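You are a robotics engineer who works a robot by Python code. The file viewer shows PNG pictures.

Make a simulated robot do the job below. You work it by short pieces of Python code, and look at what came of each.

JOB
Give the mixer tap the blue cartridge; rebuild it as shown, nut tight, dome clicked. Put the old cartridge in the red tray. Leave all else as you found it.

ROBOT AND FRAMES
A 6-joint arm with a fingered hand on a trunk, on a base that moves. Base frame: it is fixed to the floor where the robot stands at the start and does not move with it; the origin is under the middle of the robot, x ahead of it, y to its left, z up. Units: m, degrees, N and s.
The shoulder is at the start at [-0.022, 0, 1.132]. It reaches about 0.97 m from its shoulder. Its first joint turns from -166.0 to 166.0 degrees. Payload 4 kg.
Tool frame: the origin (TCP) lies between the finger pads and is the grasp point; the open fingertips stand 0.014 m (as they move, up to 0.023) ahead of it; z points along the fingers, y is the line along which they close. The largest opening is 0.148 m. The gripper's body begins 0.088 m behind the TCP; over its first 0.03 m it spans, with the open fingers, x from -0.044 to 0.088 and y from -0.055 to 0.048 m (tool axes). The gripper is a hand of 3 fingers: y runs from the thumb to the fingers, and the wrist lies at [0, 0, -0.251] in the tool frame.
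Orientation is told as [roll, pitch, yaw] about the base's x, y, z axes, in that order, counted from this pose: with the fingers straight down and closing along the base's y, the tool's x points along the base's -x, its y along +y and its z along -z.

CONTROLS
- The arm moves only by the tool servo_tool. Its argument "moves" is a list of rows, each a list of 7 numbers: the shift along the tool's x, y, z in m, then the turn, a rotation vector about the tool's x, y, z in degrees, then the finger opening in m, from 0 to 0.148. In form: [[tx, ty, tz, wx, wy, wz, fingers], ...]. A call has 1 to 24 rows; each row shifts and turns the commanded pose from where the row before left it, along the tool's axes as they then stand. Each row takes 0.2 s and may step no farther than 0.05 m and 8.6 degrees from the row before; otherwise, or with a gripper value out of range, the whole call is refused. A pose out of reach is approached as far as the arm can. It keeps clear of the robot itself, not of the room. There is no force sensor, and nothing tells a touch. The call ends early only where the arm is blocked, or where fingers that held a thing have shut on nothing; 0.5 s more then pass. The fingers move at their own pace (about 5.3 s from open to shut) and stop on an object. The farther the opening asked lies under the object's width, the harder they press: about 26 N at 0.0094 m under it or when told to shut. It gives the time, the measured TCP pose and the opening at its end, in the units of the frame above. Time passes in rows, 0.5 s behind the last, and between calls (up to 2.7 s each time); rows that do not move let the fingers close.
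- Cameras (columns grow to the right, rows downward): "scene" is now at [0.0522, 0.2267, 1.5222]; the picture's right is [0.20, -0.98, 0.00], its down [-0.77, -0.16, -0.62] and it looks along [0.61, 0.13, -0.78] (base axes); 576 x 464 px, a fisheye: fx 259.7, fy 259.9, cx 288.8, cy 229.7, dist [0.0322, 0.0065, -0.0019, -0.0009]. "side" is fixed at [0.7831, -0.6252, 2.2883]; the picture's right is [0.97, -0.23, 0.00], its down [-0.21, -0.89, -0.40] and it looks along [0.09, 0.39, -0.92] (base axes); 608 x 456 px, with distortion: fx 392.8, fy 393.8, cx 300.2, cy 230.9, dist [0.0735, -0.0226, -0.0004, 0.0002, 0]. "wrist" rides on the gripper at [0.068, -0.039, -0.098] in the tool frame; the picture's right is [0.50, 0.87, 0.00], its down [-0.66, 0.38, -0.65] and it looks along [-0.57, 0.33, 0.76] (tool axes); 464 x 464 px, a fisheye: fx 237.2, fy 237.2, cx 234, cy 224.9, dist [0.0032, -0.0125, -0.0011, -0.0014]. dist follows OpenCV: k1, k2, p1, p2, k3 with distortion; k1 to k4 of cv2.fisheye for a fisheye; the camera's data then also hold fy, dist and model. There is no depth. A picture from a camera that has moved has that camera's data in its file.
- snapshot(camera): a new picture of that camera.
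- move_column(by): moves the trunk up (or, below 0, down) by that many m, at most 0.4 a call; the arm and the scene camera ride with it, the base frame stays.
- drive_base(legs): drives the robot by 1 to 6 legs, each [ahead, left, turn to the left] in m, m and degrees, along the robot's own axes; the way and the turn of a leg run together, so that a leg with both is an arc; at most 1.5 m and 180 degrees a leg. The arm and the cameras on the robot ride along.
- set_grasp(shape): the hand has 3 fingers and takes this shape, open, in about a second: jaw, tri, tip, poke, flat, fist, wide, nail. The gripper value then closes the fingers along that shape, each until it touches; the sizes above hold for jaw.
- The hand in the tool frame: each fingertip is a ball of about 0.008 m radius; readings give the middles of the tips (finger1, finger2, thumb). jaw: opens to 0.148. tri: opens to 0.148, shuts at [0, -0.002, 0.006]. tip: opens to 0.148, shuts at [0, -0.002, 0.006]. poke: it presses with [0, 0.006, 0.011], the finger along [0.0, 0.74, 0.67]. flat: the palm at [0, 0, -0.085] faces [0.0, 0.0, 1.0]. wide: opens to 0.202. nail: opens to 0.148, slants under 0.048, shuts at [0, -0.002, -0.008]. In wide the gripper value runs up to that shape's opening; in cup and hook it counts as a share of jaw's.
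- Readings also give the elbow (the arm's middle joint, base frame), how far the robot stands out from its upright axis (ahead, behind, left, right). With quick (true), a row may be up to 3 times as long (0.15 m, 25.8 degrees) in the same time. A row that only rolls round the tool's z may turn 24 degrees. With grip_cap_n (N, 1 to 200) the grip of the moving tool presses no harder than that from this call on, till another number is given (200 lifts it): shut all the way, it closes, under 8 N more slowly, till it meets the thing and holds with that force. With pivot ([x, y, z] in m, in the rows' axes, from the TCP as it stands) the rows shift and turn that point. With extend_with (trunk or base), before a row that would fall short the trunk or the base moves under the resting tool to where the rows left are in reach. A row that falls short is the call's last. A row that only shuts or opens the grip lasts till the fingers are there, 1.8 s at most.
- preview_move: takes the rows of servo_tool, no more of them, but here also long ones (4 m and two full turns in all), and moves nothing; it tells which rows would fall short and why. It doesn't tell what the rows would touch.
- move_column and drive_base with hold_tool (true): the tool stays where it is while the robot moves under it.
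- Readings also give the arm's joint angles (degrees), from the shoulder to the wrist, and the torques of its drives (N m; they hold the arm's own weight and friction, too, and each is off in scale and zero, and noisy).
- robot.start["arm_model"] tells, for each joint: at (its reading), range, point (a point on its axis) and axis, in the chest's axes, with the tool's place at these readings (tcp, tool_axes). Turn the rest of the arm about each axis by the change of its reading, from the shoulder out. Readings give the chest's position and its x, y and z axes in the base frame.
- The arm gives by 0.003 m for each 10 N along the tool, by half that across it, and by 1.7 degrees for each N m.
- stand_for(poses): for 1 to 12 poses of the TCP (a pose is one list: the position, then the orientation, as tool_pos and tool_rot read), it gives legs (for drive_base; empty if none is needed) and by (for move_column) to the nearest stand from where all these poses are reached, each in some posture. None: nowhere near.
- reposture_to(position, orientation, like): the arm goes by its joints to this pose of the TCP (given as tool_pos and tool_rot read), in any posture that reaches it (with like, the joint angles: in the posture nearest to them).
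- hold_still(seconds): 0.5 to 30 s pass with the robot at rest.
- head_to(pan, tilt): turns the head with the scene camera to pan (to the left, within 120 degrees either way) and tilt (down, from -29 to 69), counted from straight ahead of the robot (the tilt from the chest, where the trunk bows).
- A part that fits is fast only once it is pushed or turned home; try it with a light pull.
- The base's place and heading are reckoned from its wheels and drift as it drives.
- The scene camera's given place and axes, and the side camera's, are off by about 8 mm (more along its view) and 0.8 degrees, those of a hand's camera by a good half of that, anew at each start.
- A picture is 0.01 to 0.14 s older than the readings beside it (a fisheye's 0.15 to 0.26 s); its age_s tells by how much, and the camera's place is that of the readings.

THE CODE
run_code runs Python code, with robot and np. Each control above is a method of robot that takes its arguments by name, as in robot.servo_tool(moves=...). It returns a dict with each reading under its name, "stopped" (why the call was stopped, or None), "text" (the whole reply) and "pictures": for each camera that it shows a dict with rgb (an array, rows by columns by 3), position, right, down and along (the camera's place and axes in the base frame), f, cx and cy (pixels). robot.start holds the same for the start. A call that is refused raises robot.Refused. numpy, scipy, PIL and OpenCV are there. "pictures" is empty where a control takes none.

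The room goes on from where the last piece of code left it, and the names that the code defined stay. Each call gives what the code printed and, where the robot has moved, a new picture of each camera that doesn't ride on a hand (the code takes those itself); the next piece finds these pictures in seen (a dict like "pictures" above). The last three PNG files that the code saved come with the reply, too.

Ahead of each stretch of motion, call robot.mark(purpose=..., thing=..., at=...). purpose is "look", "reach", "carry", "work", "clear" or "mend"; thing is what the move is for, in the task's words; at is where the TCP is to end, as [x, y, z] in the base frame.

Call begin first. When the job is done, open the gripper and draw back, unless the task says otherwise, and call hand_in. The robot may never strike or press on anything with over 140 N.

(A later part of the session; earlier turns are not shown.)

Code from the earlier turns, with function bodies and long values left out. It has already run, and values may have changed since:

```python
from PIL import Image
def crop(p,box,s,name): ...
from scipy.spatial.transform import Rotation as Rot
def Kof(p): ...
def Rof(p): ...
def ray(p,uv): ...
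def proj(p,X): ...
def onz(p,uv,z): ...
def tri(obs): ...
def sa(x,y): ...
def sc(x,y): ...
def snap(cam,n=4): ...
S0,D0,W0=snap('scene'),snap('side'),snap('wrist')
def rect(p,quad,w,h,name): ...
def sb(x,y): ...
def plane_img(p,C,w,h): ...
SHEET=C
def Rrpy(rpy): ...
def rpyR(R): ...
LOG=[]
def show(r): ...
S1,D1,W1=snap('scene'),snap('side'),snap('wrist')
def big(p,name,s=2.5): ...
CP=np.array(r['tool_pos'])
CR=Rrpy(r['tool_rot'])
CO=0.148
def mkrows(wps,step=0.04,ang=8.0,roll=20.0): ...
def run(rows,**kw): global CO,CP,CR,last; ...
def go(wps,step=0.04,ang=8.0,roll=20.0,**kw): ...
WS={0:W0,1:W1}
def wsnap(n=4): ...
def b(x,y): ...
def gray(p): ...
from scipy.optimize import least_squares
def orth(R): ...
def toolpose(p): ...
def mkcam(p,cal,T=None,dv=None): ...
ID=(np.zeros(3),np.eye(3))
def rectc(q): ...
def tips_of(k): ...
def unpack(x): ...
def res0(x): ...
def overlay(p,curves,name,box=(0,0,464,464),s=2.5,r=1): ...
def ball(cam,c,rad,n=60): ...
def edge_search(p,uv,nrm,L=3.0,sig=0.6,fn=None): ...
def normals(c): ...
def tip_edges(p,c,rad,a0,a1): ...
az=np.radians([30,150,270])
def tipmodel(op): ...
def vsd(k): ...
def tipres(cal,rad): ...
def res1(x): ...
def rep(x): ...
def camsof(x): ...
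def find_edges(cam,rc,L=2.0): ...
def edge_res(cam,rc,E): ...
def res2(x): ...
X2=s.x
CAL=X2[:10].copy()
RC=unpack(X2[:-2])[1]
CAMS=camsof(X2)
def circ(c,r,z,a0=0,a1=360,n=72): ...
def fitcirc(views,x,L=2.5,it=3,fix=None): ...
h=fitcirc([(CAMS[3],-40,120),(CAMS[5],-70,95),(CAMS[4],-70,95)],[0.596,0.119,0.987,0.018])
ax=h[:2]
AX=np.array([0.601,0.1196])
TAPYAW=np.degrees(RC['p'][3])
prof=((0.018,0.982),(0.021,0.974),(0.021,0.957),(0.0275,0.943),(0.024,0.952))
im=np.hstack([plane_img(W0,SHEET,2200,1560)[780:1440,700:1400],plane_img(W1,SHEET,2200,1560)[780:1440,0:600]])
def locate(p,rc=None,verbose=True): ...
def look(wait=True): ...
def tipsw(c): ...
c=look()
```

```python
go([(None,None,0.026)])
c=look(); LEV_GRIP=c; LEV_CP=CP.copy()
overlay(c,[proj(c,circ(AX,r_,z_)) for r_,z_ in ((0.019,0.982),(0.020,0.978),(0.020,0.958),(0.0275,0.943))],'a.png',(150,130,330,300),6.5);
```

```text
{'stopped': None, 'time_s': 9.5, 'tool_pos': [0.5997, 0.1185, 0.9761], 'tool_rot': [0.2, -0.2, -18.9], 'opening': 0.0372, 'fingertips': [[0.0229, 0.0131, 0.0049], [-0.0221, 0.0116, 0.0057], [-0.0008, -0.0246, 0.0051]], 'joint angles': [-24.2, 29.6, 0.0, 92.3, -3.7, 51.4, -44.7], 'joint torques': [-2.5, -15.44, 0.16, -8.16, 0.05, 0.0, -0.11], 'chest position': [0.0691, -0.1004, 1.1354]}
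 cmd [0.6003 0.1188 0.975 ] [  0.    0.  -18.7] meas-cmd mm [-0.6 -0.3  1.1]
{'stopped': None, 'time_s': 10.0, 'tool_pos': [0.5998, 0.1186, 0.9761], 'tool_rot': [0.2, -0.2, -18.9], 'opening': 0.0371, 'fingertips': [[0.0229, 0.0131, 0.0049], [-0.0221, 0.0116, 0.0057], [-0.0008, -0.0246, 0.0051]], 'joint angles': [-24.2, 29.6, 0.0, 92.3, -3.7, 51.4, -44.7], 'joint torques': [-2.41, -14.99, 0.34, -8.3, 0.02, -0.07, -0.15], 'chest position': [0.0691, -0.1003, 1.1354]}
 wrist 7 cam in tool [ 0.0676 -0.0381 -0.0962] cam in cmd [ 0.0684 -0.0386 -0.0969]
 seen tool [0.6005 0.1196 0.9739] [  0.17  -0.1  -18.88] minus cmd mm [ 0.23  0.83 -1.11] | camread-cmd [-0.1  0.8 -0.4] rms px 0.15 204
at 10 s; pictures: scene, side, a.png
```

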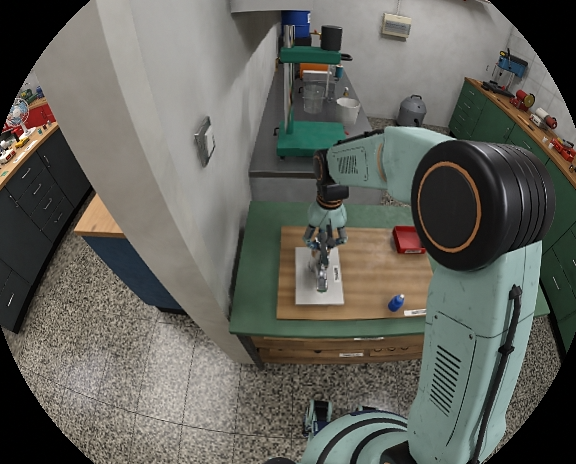

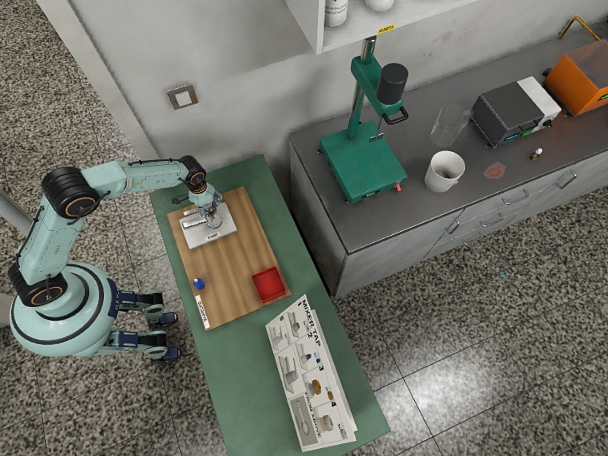

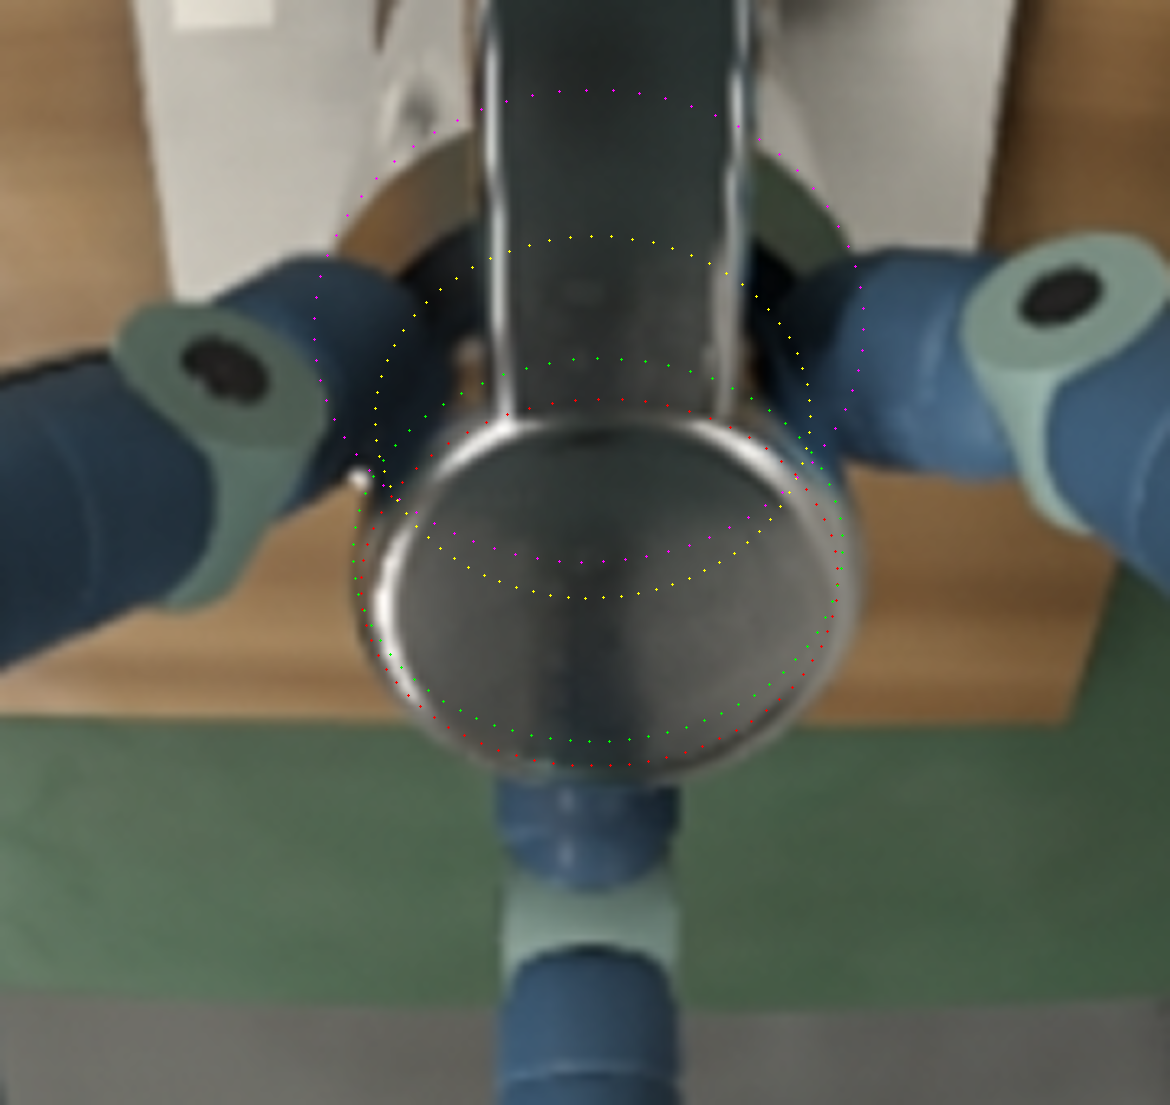

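```python
robot.mark(purpose='work',thing='mixer tap lever',at=[0.6003,0.1188,1.02])
go([([0.6003,0.1188,0.987],None,None,0.003)])
c=look()
overlay(c,[proj(c,circ(AX,r_,z_+c['t'][2]-0.9739)) for r_,z_ in ((0.019,0.982),(0.020,0.978))]+[proj(c,circ(AX,.0275,.943))],'a.png',(130,0,350,300),4);
```

```text
{'stopped': None, 'time_s': 11.2, 'tool_pos': [0.599, 0.1199, 0.9871], 'tool_rot': [0.2, -0.2, -18.9], 'opening': 0.0372, 'fingertips': [[0.0222, 0.0132, 0.0052], [-0.0221, 0.0116, 0.0057], [-0.0001, -0.023, 0.0049]], 'joint angles': [-24.3, 28.6, 0.0, 91.7, -3.6, 52.9, -44.7], 'joint torques': [-1.75, -14.42, 0.15, -8.26, 0.04, -0.04, -0.07], 'chest position': [0.0691, -0.1003, 1.1354]}
 cmd [0.6003 0.1188 0.987 ] [  0.    0.  -18.7] meas-cmd mm [-1.3  1.1  0.1]
{'stopped': None, 'time_s': 11.7, 'tool_pos': [0.5991, 0.1199, 0.987], 'tool_rot': [0.2, -0.2, -18.9], 'opening': 0.0373, 'fingertips': [[0.0222, 0.0132, 0.0052], [-0.0215, 0.0117, 0.0054], [-0.0001, -0.023, 0.0049]], 'joint angles': [-24.3, 28.7, 0.0, 91.7, -3.6, 52.9, -44.7], 'joint torques': [-2.01, -14.93, 0.37, -7.66, -0.04, 0.0, -0.15], 'chest position': [0.0691, -0.1003, 1.1354]}
 wrist 8 cam in tool [ 0.0664 -0.0397 -0.0977] cam in cmd [ 0.0683 -0.0392 -0.0973]
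 seen tool [0.6008 0.1195 0.9859] [  0.21  -0.03 -18.88] minus cmd mm [ 0.51  0.67 -1.08] | camread-cmd [-0.4  0.  -0.2] rms px 0.14 210
at 12 s; pictures: scene, side, a.png
```

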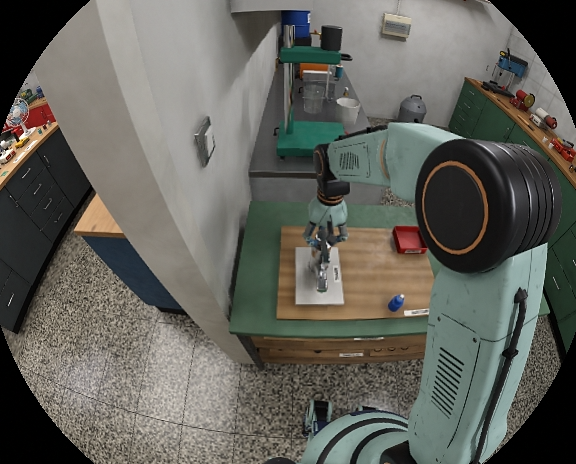

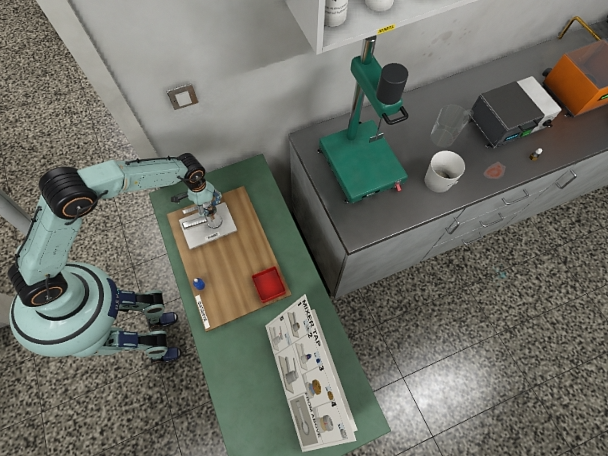

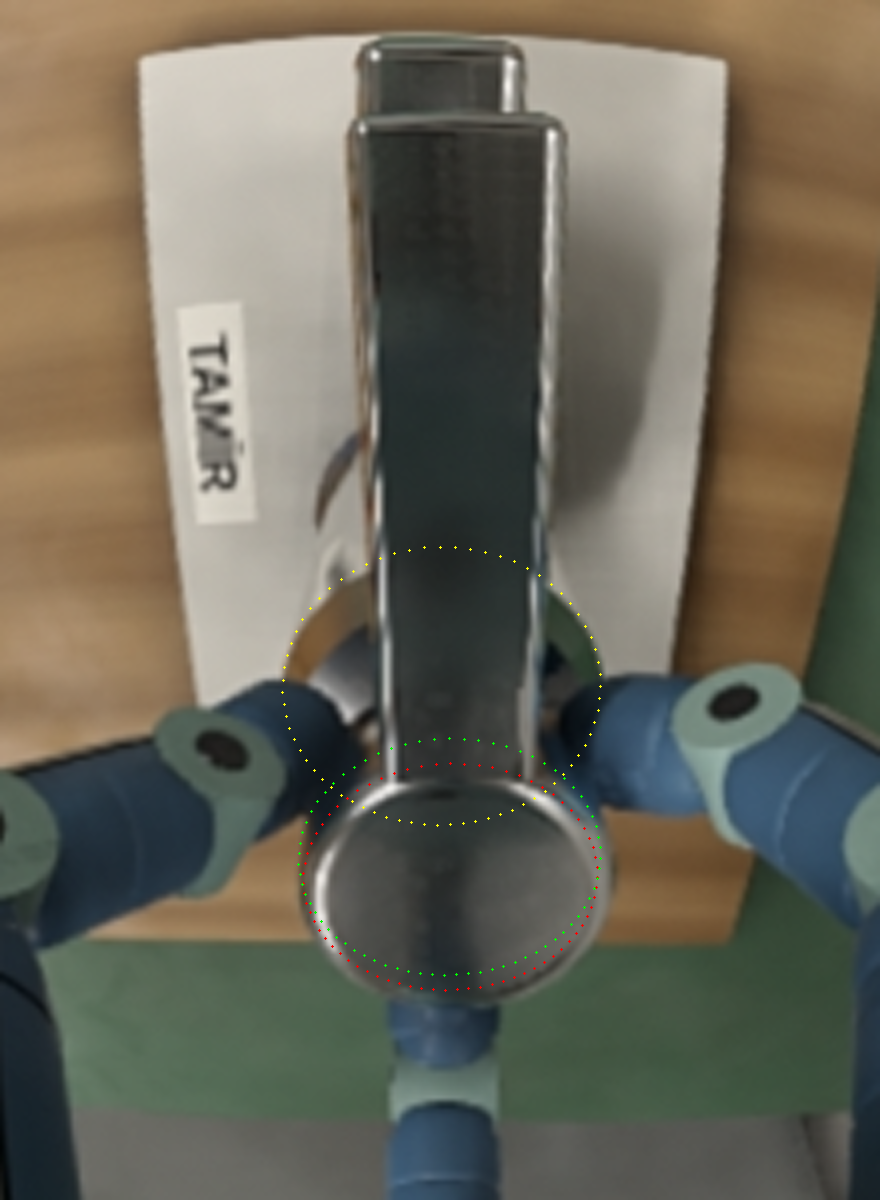

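```python
def flow(pts,yaw=None,op=None,rad=0.04,vmax=0.045,v0=0.012,v1=0.006,acc=0.010,yspan=(0,1),ospan=(0,1)):
    """rounded path through pts from the commanded pose, with eased speed; gives waypoints for go()"""
    Q=[CP.copy()]+[np.array(p,float) for p in pts]; path=[Q[0]]
    for i in range(1,len(Q)-1):
        a,m,e=Q[i-1],Q[i],Q[i+1]; la,le=np.linalg.norm(m-a),np.linalg.norm(e-m)
        rr=rad[i-1] if np.ndim(rad) else rad
        ra=min(rr,la*(.98 if i==1 else .5)); re=min(rr,le*(.98 if i==len(Q)-2 else .5))
        A=m+(a-m)/la*ra;E=m+(e-m)/le*re
        for t in np.linspace(0,1,15): path.append((1-t)**2*A+2*t*(1-t)*m+t*t*E)
    path.append(Q[-1]); path=np.array(path); s=np.r_[0,np.cumsum(np.linalg.norm(np.diff(path,axis=0),axis=1))];L=s[-1]
    y0=CYAW(); dy=0 if yaw is None else yaw-y0
    if dy: vmax=min(vmax,L*(yspan[1]-yspan[0])*8.0/abs(dy))
    ss=[0]
    while ss[-1]<L: ss.append(ss[-1]+min(vmax,np.sqrt(v0**2+2*acc*ss[-1]),max(v1,np.sqrt(v1**2+acc**2+2*acc*(L-ss[-1]))-acc)))
    ss=np.array(ss[1:])*L/ss[-1]; out=[]
    for u in ss:
        fy=np.clip((u/L-yspan[0])/(yspan[1]-yspan[0]),0,1); fo=np.clip((u/L-ospan[0])/(ospan[1]-ospan[0]),0,1)
        out.append(([np.interp(u,s,path[:,j]) for j in range(3)],None if yaw is None else y0+dy*fy,None if op is None else CO+(op-CO)*fo,0.049))
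    return out
def CYAW():
    y=rpyR(CR)[2]; return y-360 if y>112 else y
robot.mark(purpose='carry',thing='mixer tap lever',at=[0.715,-0.035,0.843])
w=flow([[0.6003,0.1188,1.03],[0.715,-0.035,1.0],[0.715,-0.035,0.850]],rad=[0.025,0.08],v0=0.006)
print(np.array([x[0] for x in w]))
print(robot.preview_move(moves=mkrows(w))['text'])
go(w); c=look(); big(c,'a.png')
```

```text
[[ 0.6003  0.1188  0.9929]
 [ 0.6003  0.1188  1.0052]
 [ 0.6043  0.1134  1.0232]
 [ 0.6205  0.0917  1.0247]
 [ 0.6421  0.0627  1.0191]
 [ 0.6683  0.0276  1.0122]
 [ 0.6931 -0.0056  0.9974]
 [ 0.7101 -0.0284  0.9643]
 [ 0.7148 -0.0348  0.9273]
 [ 0.715  -0.035   0.8978]
 [ 0.715  -0.035   0.8765]
 [ 0.715  -0.035   0.8629]
 [ 0.715  -0.035   0.8559]
 [ 0.715  -0.035   0.85  ]]
every row is in reach
fingertips at the last pose, as now bent (base frame): [[0.698, -0.015, 0.845], [0.738, -0.03, 0.845], [0.707, -0.057, 0.845]]
STOPPED time_s: 13.8
tool_pos: [0.7108, -0.03, 0.9507]
tool_rot: [0.2, -0.1, -18.9]
opening: 0.0201
shape: jaw
fingertips: [[0.0165, 0.0093, 0.0051], [-0.0156, 0.0091, 0.0053], [-0.0004, -0.0192, 0.0052]]
joint angles: [-6.5, 41.0, 0.0, 74.1, -0.7, 57.6, -64.2]
joint torques: [-1.79, -16.86, 0.59, -7.59, -0.03, -0.04, -0.06]
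elbow: [0.4026, -0.0686, 1.3516]
joints allow a turn about the tool's z of: [230.0, -100.0]
trunk travel left (down, up): [-0.281, 0.036]
robot x, y, heading: [0.1164, -0.0983, -0.0]
stands out: [0.653, 0.274, 0.341, 0.26]
chest position: [0.0679, -0.1008, 1.1362]
chest axes: [[0.9921, 0.0015, -0.1252], [-0.0015, 1.0, -0.0001], [0.1252, 0.0003, 0.9921]]
head pan, tilt: [11.7, 51.6]
stopped in row 9: the held thing left the tool; the commanded pose is now the measured one
{'stopped': 'stopped in row 9: the held thing left the tool; the commanded pose is now the measured one', 'time_s': 13.8, 'tool_pos': [0.7108, -0.03, 0.9507], 'tool_rot': [0.2, -0.1, -18.9], 'opening': 0.0201, 'fingertips': [[0.0165, 0.0093, 0.0051], [-0.0156, 0.0091, 0.0053], [-0.0004, -0.0192, 0.0052]], 'joint angles': [-6.5, 41.0, 0.0, 74.1, -0.7, 57.6, -64.2], 'joint torques': [-1.79, -16.86, 0.59, -7.59, -0.03, -0.04, -0.06], 'chest position': [0.0679, -0.1008, 1.1362]}
 cmd [ 0.715 -0.035  0.85 ] [  0.    0.  -18.7] meas-cmd mm [ -4.2   5.  100.7]
{'stopped': None, 'time_s': 14.3, 'tool_pos': [0.7112, -0.03, 0.9506], 'tool_rot': [0.2, -0.2, -18.9], 'opening': 0.0275, 'fingertips': [[0.0185, 0.0114, 0.0063], [-0.0179, 0.0099, 0.0063], [0.0002, -0.0213, 0.0049]], 'joint angles': [-6.5, 40.9, 0.0, 74.2, -0.8, 57.5, -64.1], 'joint torques': [-1.39, -16.49, 0.39, -8.32, 0.02, 0.03, -0.08], 'chest position': [0.0683, -0.1009, 1.1362]}
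 wrist 9 cam in tool [ 0.0667 -0.0396 -0.0974] cam in cmd [ 0.0724 -0.0362 -0.1976]
 seen tool [ 0.714  -0.0316  0.9479] [  0.35  -0.08 -18.74] minus cmd mm [-0.99  3.44 97.9 ] | camread-cmd [ -3.2   4.2 100.2] rms px 0.11 134
at 14 s; pictures: scene, side, a.png
```

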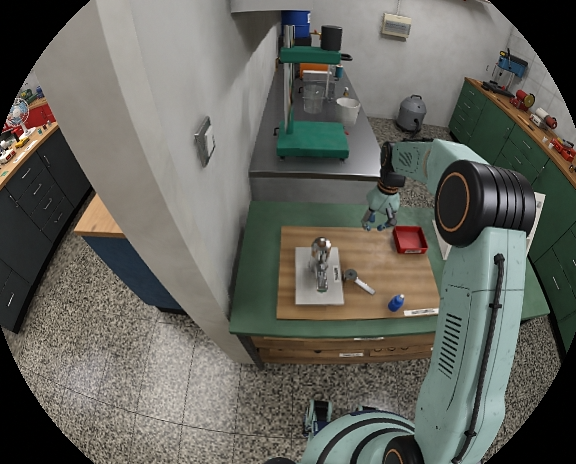

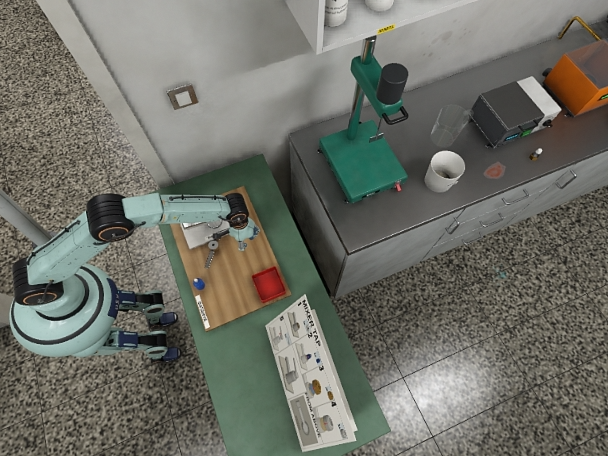

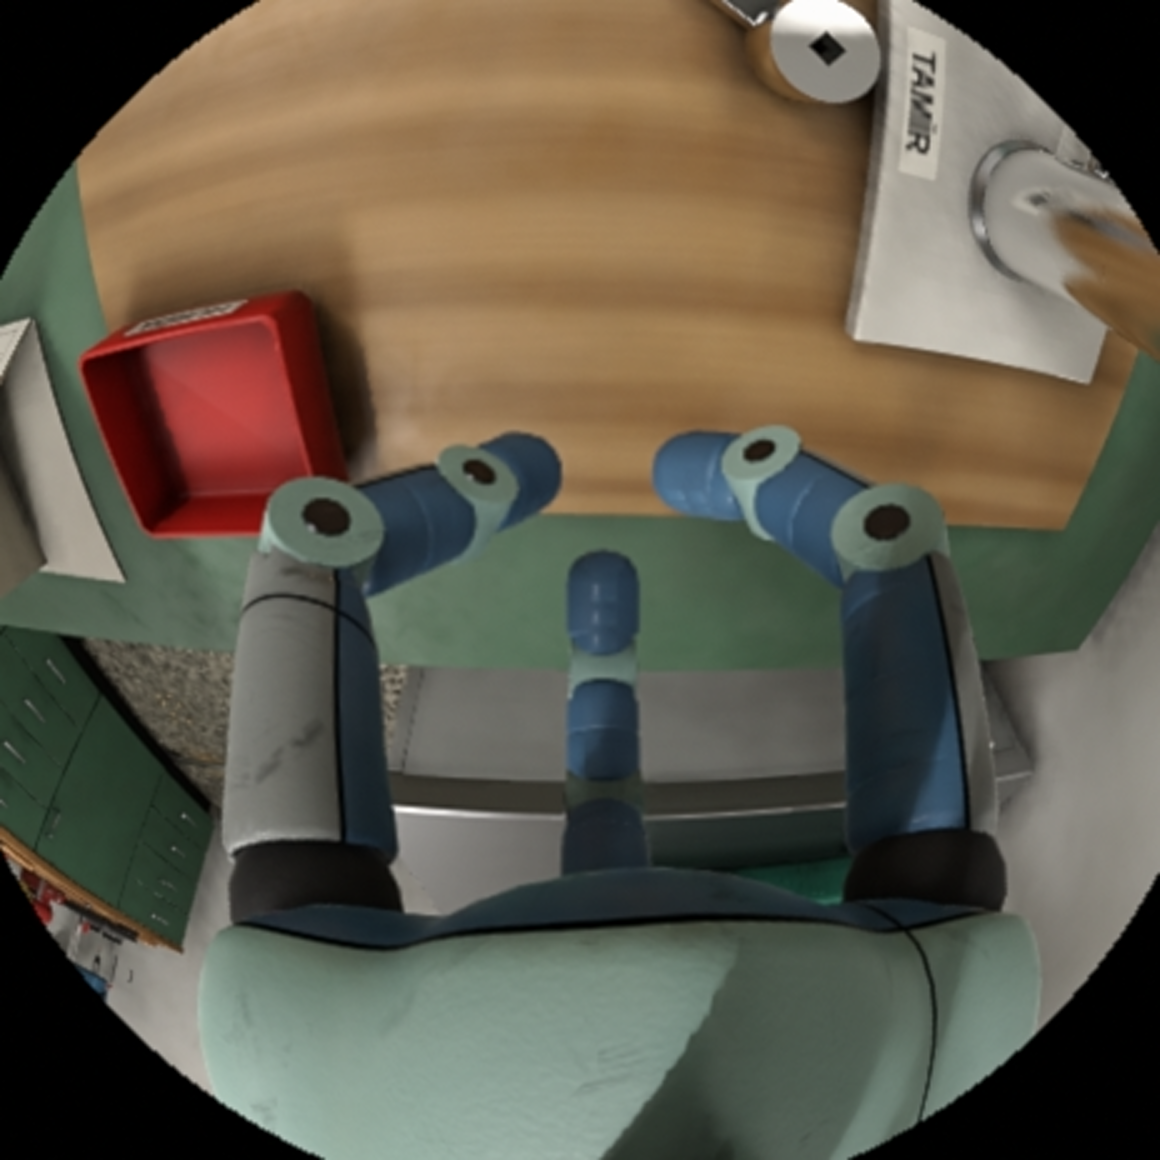

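```python
def resync(r,c=None):
    global CP,CR
    CP=np.array(r['tool_pos']);CR=Rrpy(r['tool_rot'])
    if c is not None:
        t,R=toolpose(WS[max(WS)]); CP=(CP+t)/2; CR=Rot.from_matrix([CR,R]).mean().as_matrix()
resync(LOG[-1],c); print(CP,rpyR(CR))
c9=CAMS[9]
crop(c9,(270,0,380,70),10,'a.png')
S2,D2=snap('scene'),snap('side')
i1=crop(S2,(335,262,385,302),14,'b.png');i2=crop(D2,(195,233,235,273),14,'b.png')
Image.fromarray(np.hstack([i1,i2])).save('b.png')
Image.fromarray(np.hstack([crop(CAMS[k],(190,10,295,270),4,'c.png') for k in(6,7,8)])).save('c.png')
for z in(0.848,0.852,0.856):
    fitcirc([(c9,-130,120)],[*onz(c9,b(826,48),z),0.019],fix=[2])
```

```text
[ 0.7115 -0.0304  0.9504] [  0.1876  -0.1191 -18.9052]
circle [0.5821 0.016  0.848  0.0196] mad mm 0.17 41
circle [0.5832 0.0147 0.852  0.0192] mad mm 0.16 41
circle [0.5843 0.0134 0.856  0.0188] mad mm 0.16 41
at 14 s; pictures: a.png, b.png, c.png
```

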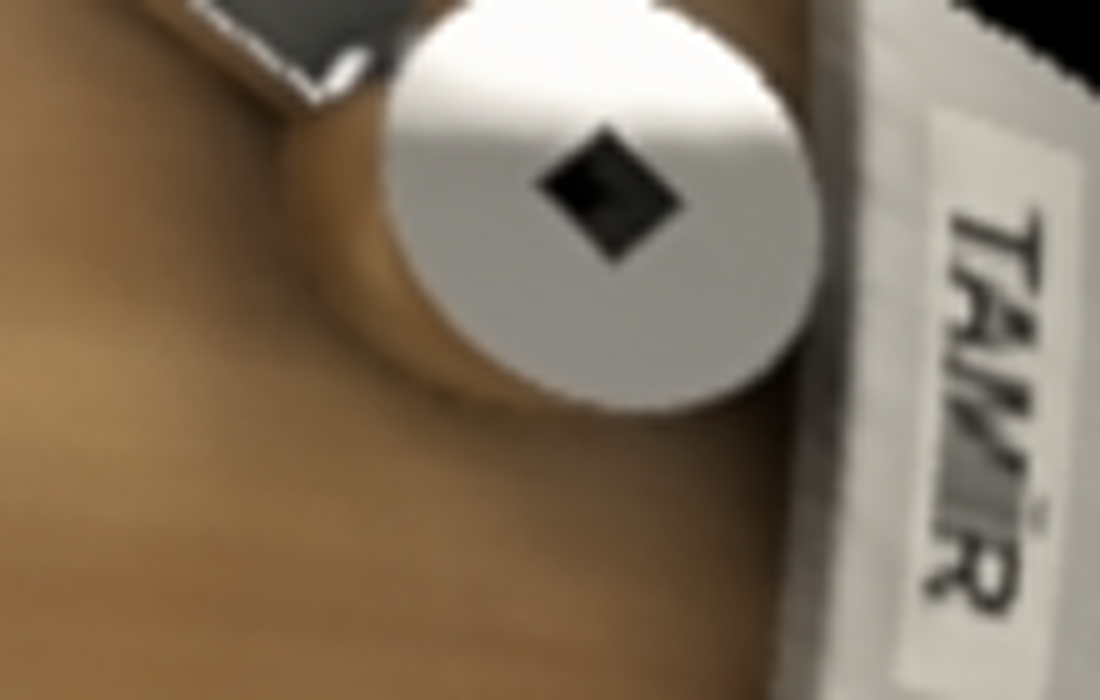

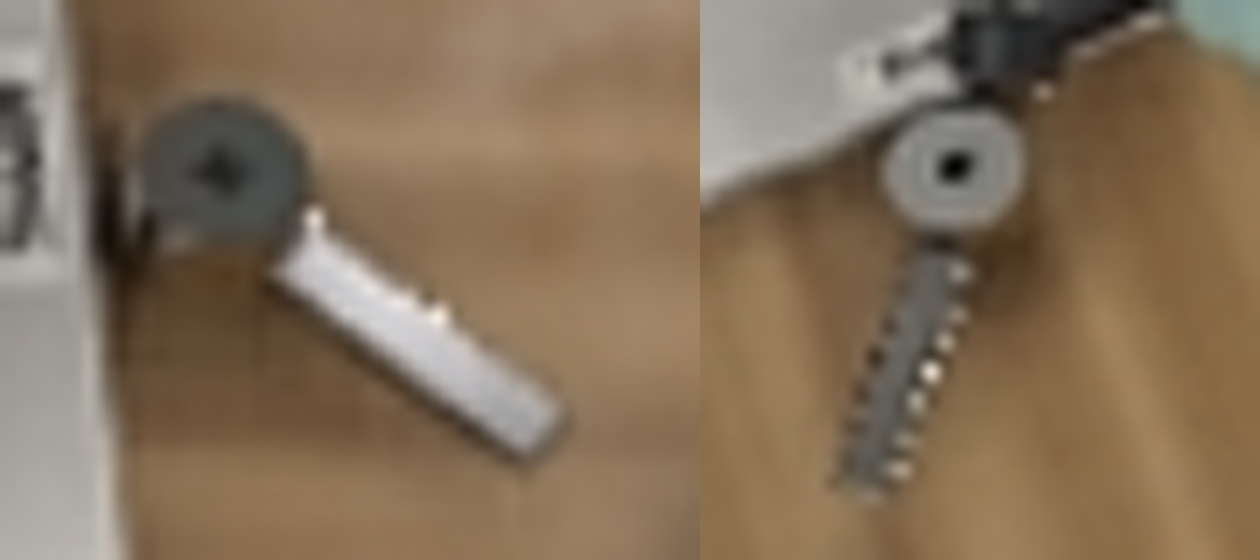

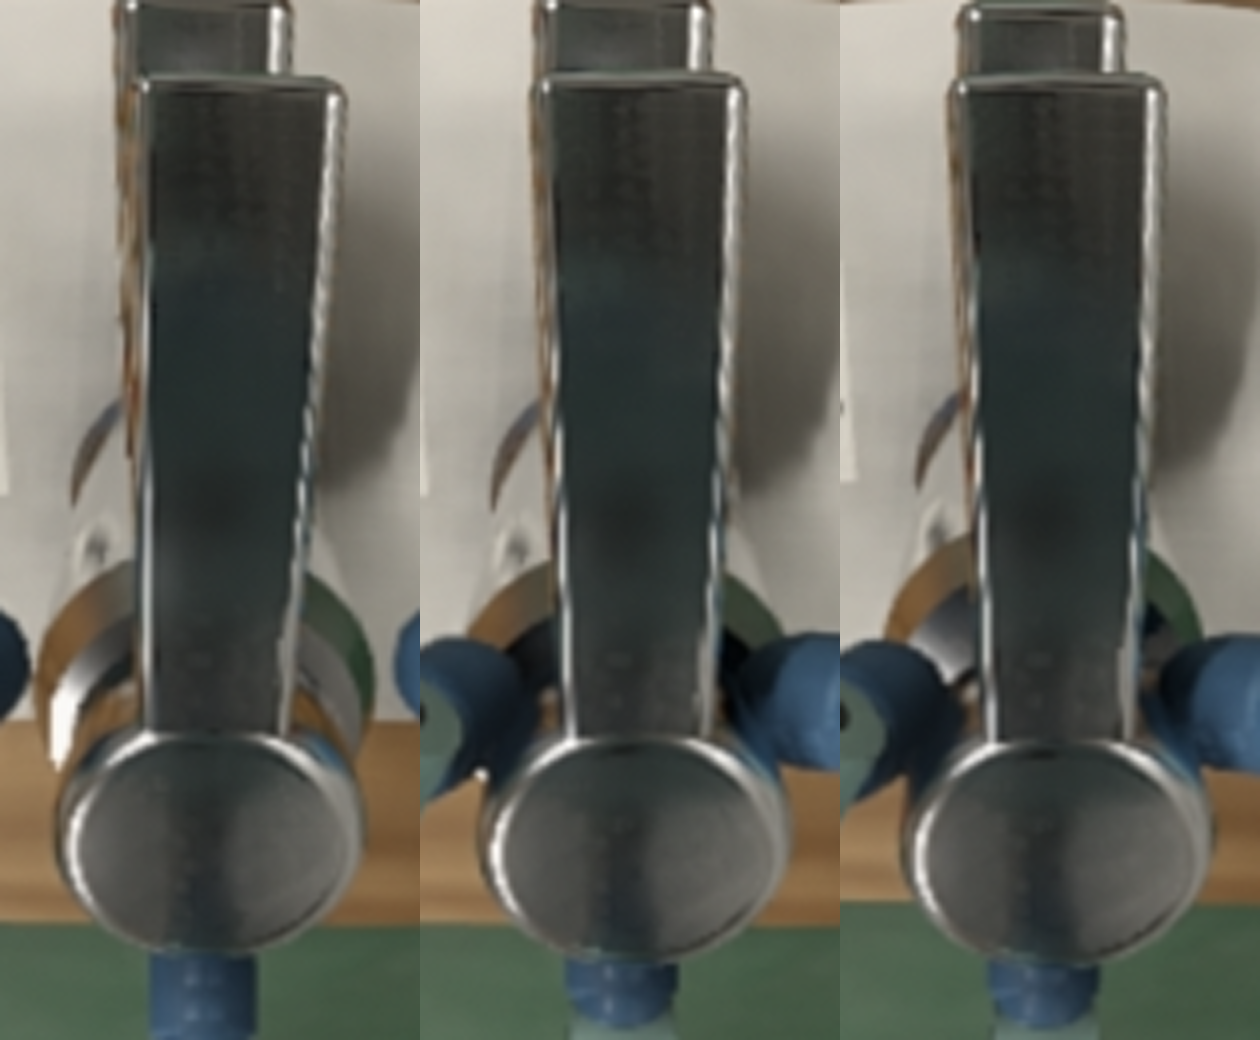

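```python
from scipy import ndimage as ndi
def discs(p):
    g=p['rgb'].astype(float).mean(2); m=g<52
    lab,n=ndi.label(m); out=[]
    for i in range(1,n+1):
        mm=lab==i; a=mm.sum()
        if 50<a<400:
            ring=ndi.binary_dilation(mm,iterations=5)&~ndi.binary_dilation(mm,iterations=2)
            col=p['rgb'][ring].astype(float)
            if (col[:,1]-col[:,0]).mean()>8 and col[:,1].std()<20: out.append(np.array(ndi.center_of_mass(mm))[::-1])
    return sorted(out,key=lambda u:u[0])
def hinge(p,uv,fi,off):
    cam=mkcam(p,CAL,ID); a=az[fi]; e=np.array([np.cos(a),np.sin(a),0]); n=np.array([-np.sin(a),np.cos(a),0]); n*=np.sign(n@cam['position'])
    d=ray(cam,uv); X=cam['position']+d*(off-n@cam['position'])/(n@d); return np.array([X@e,X[2]])*1000
def fingers(k):
    d=discs(WS[k]); T=tips_of(k)
    if len(d)!=4: print(k,d); return
    for nm,fi,dm,dd in(('thumb',2,d[0],d[1]),('f1',0,d[3],d[2])):
        m,e=hinge(WS[k],dm,fi,.011),hinge(WS[k],dd,fi,.010); t=np.array([np.hypot(*T[fi,:2]),T[fi,2]])*1000
        print(k,nm,'mid',m.round(1),'dist',e.round(1),'tip',t.round(1),'len',np.linalg.norm(e-m).round(1),np.linalg.norm(t-e).round(1),'ang',np.degrees(np.arctan2(*((m-e)*[1,-1]))).round(0),np.degrees(np.arctan2(*((e-t)*[1,-1]))).round(0))
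for k in(0,5,6,9,7,8): fingers(k)
cs=[]
for z in(0.852,):
    h=fitcirc([(c9,-130,120)],[*onz(c9,b(826,48),z),0.019],fix=[2])
    cs=[proj(c9,circ(h[:2],h[3],z)),proj(c9,circ(h[:2],0.0205,0.832)),proj(c9,circ(h[:2],0.0205,0.837))]
overlay(c9,cs,'a.png',(280,0,370,60),13);
Image.fromarray(np.vstack([np.clip((crop(CAMS[k],(110,150,370,300),4,'c.png')/255.)**.6*255,0,255).astype(np.uint8) for k in(7,8)])).save('c.png')
```

```text
0 thumb mid [ 64.3 -48.6] dist [ 76.5 -17.8] tip [82.4  6. ] len 33.1 24.5 ang -22.0 -14.0
0 f1 mid [ 64.8 -48.8] dist [ 76.1 -17.5] tip [81.3  6.6] len 33.2 24.7 ang -20.0 -12.0
5 [array([ 92.1574, 202.3404]), array([152.4353, 173.7294]), array([246.72, 252.  ]), array([344.9351, 165.4805]), array([375.5   , 179.6167]), array([391.5   , 204.0044])]
6 [array([104.1312, 202.7421]), array([165.5   , 178.2674]), array([332.2121, 169.0909]), array([362.8909, 181.1455]), array([380.4884, 204.5209])]
9 thumb mid [ 50.8 -42.2] dist [ 31.8 -15.3] tip [21.3  4.9] len 32.9 22.7 ang 35.0 28.0
9 f1 mid [ 49.3 -41.8] dist [ 36.8 -11.3] tip [21.7  6.3] len 33.0 23.2 ang 22.0 41.0
7 [array([121.3662, 204.6995]), array([184.2989, 186.4368]), array([273.4106, 458.9693]), array([312.7231, 175.2   ]), array([363.    , 206.3731])]
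8 [array([121.4977, 204.7788]), array([185.1889, 187.1222]), array([250.5938, 255.6875]), array([312.9545, 175.2273]), array([363.051 , 206.4235])]
circle [0.5832 0.0147 0.852  0.0192] mad mm 0.16 41
at 14 s; pictures: a.png, c.png
```

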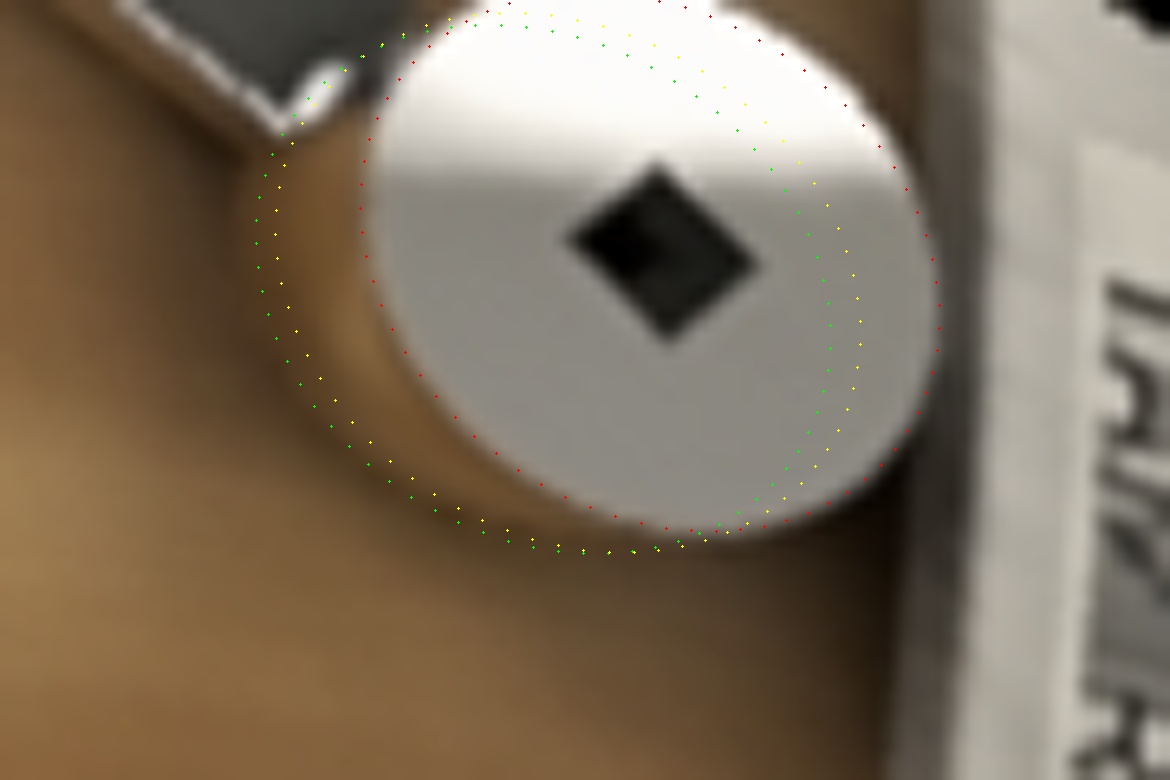

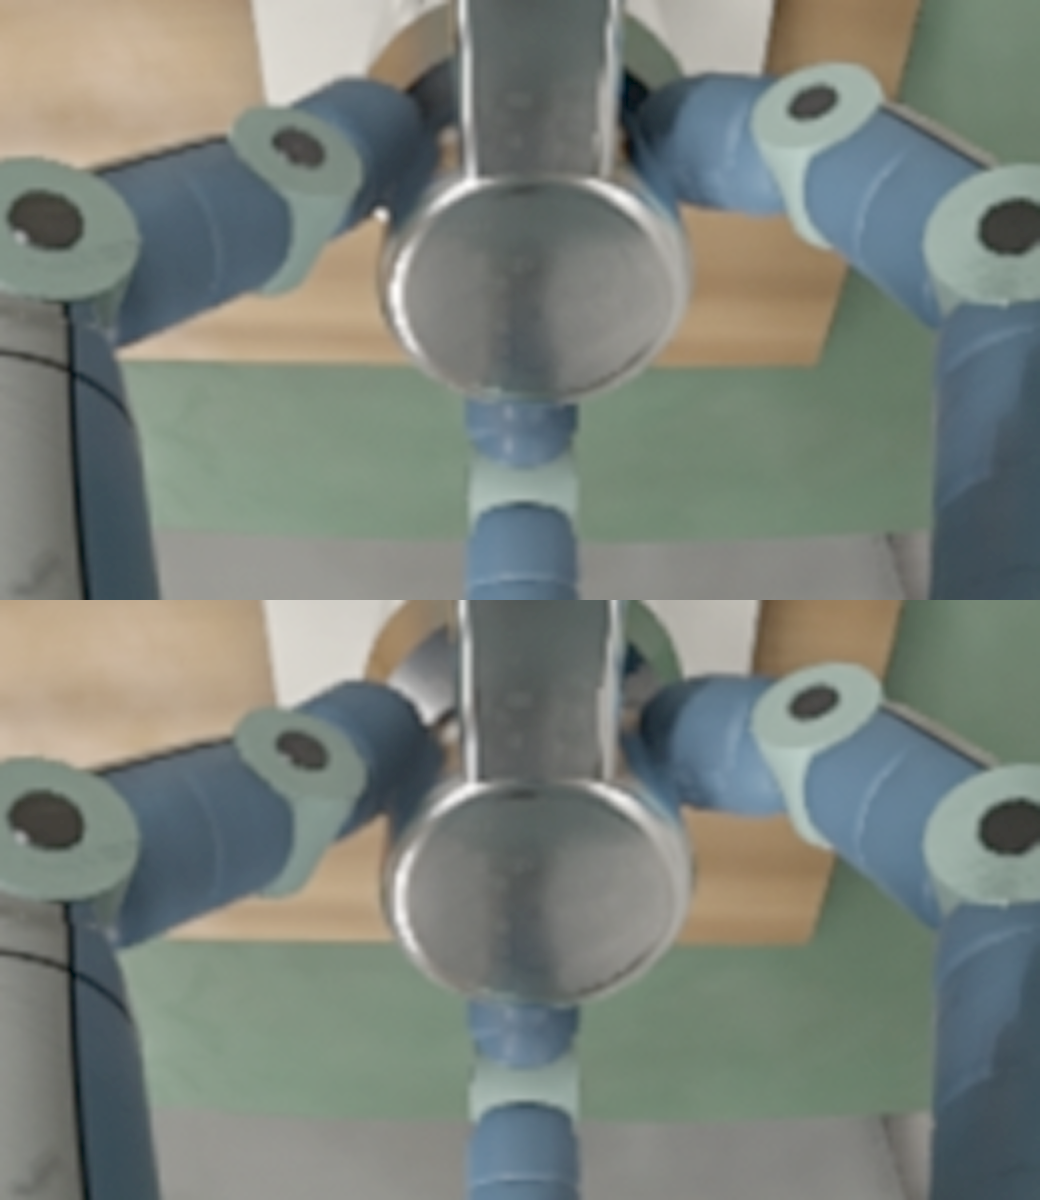

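```python
def run(rows,**kw):
    global CP,CR,CO,last
    for i in range(0,len(rows),24):
        ch=rows[i:i+24]
        r=robot.servo_tool(moves=ch,**kw)
        for w in ch:
            CP=CP+CR@np.array(w[:3]); CR=CR@Rot.from_rotvec(w[3:6],degrees=True).as_matrix(); CO=w[6]
        last=r
        if r['stopped']:
            print('STOPPED',r['stopped'])
            if 'measured one' in r['stopped']: resync(r)
            break
    show(r); LOG[-1]['CP']=CP.copy(); LOG[-1]['CR']=CR.copy()
    print(' cmd',CP,rpyR(CR).round(2),'meas-cmd mm',((np.array(r['tool_pos'])-CP)*1000).round(1))
    return r
def show(r):
    LOG.append({k:v for k,v in r.items() if k!='pictures'}); T=np.array(r['fingertips'])
    print('t',r['time_s'],r['tool_pos'],r['tool_rot'],'open',r['opening'],'tip r',(np.hypot(T[:,0],T[:,1])*1000).round(1),'z',(T[:,2]*1000).round(1),'q',r['joint angles'],'tq',r['joint torques'])
robot.mark(purpose='reach',thing='dome',at=[0.6003,0.1188,0.939])
go(flow([[0.655,0.045,1.022],[0.6003,0.1188,1.022],[0.6003,0.1188,0.99]],yaw=-18.7,op=0.078,rad=[0.05,0.02],vmax=0.035))
c=look(); big(c,'b.png')
overlay(c,[proj(c,circ(AX,r_,z_)) for r_,z_ in ((0.0275,0.944),(0.0275,0.915))],'a.png',(170,80,310,230),7.5);
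```

```text
t 16.7 [0.5996, 0.1176, 0.9906] [0.2, -0.2, -18.9] open 0.0769 tip r [46.4 46.3 46.8] z [5.9 5.5 5. ] q [-24.3, 28.5, 0.0, 91.5, -3.6, 53.3, -44.8] tq [-1.14, -13.71, 0.59, -7.76, 0.12, -0.05, -0.18]
 cmd [0.6003 0.1188 0.99  ] [  0.    0.  -18.7] meas-cmd mm [-0.7 -1.2  0.6]
t 17.2 [0.5997, 0.1175, 0.9908] [0.2, -0.2, -18.9] open 0.077 tip r [47.2 46.3 46.8] z [5.5 5.5 5. ] q [-24.3, 28.4, 0.0, 91.5, -3.6, 53.3, -44.8] tq [-1.97, -14.48, 0.31, -7.59, 0.03, 0.03, -0.11]
 wrist 10 cam in tool [ 0.0682 -0.0385 -0.0973] cam in cmd [ 0.0688 -0.04   -0.0977]
 seen tool [0.601  0.119  0.9892] [  0.21  -0.06 -18.86] minus cmd mm [ 0.69  0.25 -0.76] | camread-cmd [-1.2 -0.6  0.1] rms px 0.16 246
at 17 s; pictures: scene, side, b.png, a.png
```

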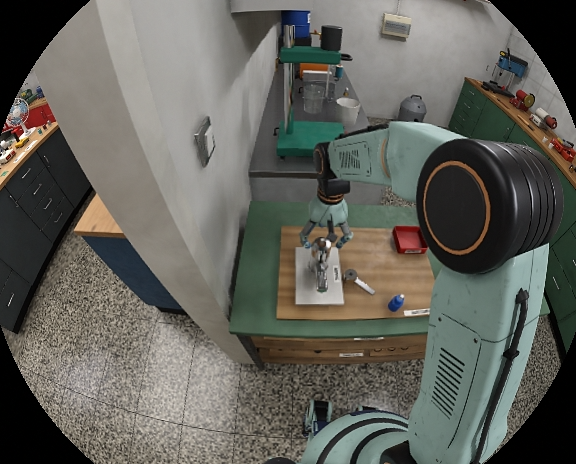

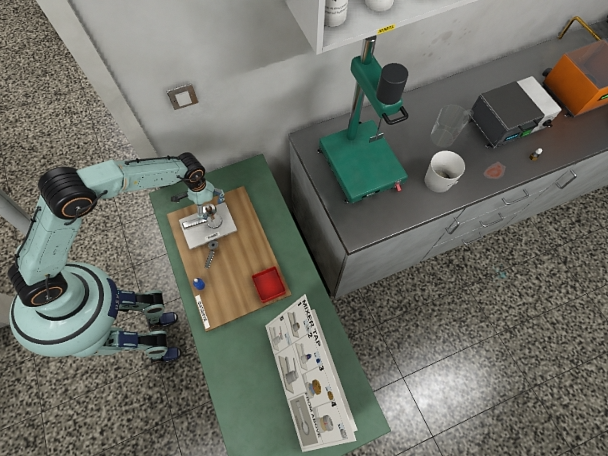

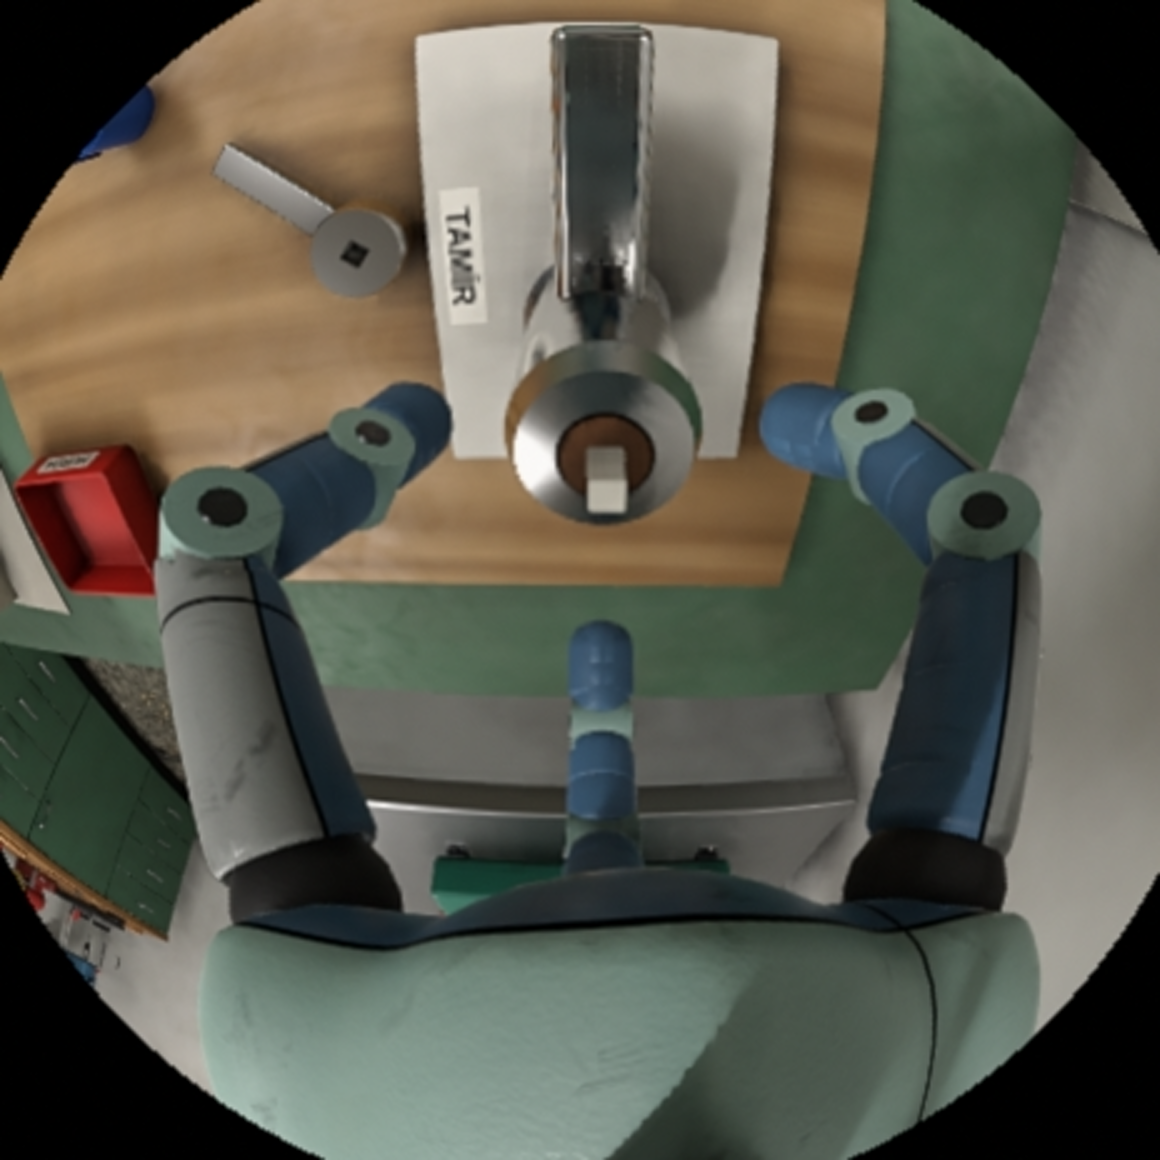

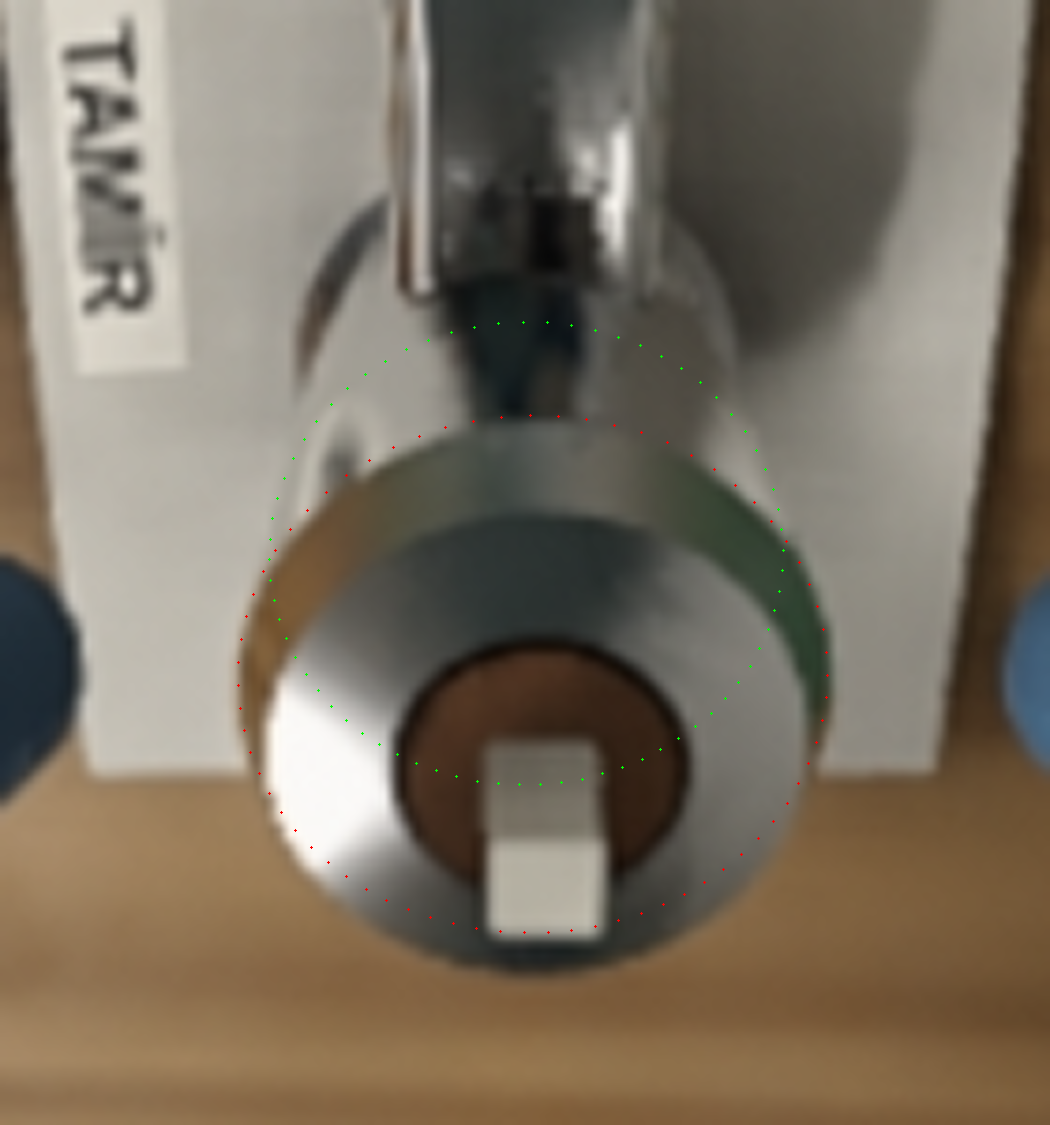

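```python
c10=CAMS[10]
def cr(box,s): return lambda x,y:((x+.5)/s-.5+box[0],(y+.5)/s-.5+box[1])
def onaxis(cam,uv,ax=None):
    ax=AX if ax is None else ax; d=ray(cam,uv);o=cam['position'];t=(ax-o[:2])@d[:2]/(d[:2]@d[:2]);return o+d*t
u=cr((170,80),7.5)
st=onaxis(c10,u(547,890));print('stem top',st,[onz(c10,u(*q),st[2]) for q in((487,838),(606,838),(604,940),(488,940))])
print('neck top',onaxis(c10,u(542,770)))
fitcirc([(c10,60,320)],[*AX,0.957,0.0135],fix=[0,1]);fitcirc([(c10,110,270)],[*AX,0.952,0.024],fix=[0,1]);fitcirc([(c10,110,270)],[*AX,0.944,0.0275],fix=[0,1])
X,e=tri([(c9,b(827,48)),(c10,b(354,254))]);print('socket',X,e)
print('handle end',onz(c10,b(221,158),0.834))
crop(c10,(75,45,175,130),12,'a.png');
```

```text
stem top [0.6009 0.1199 0.9763] [array([0.5971, 0.1143, 0.9763]), array([0.5953, 0.1233, 0.9763]), array([0.6048, 0.1254, 0.9763]), array([0.6066, 0.1163, 0.9763])]
neck top [0.6009 0.12   0.958 ]
circle [0.601  0.1196 0.9585 0.0131] mad mm 0.17 43
circle [0.601  0.1196 0.9569 0.0237] mad mm 0.13 25
circle [0.601  0.1196 0.9462 0.0275] mad mm 0.19 26
socket [0.5828 0.0149 0.8517] [array([0., 0.]), array([-0., -0.])]
handle end [ 0.5406 -0.0626  0.834 ]
at 17 s; pictures: a.png
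```

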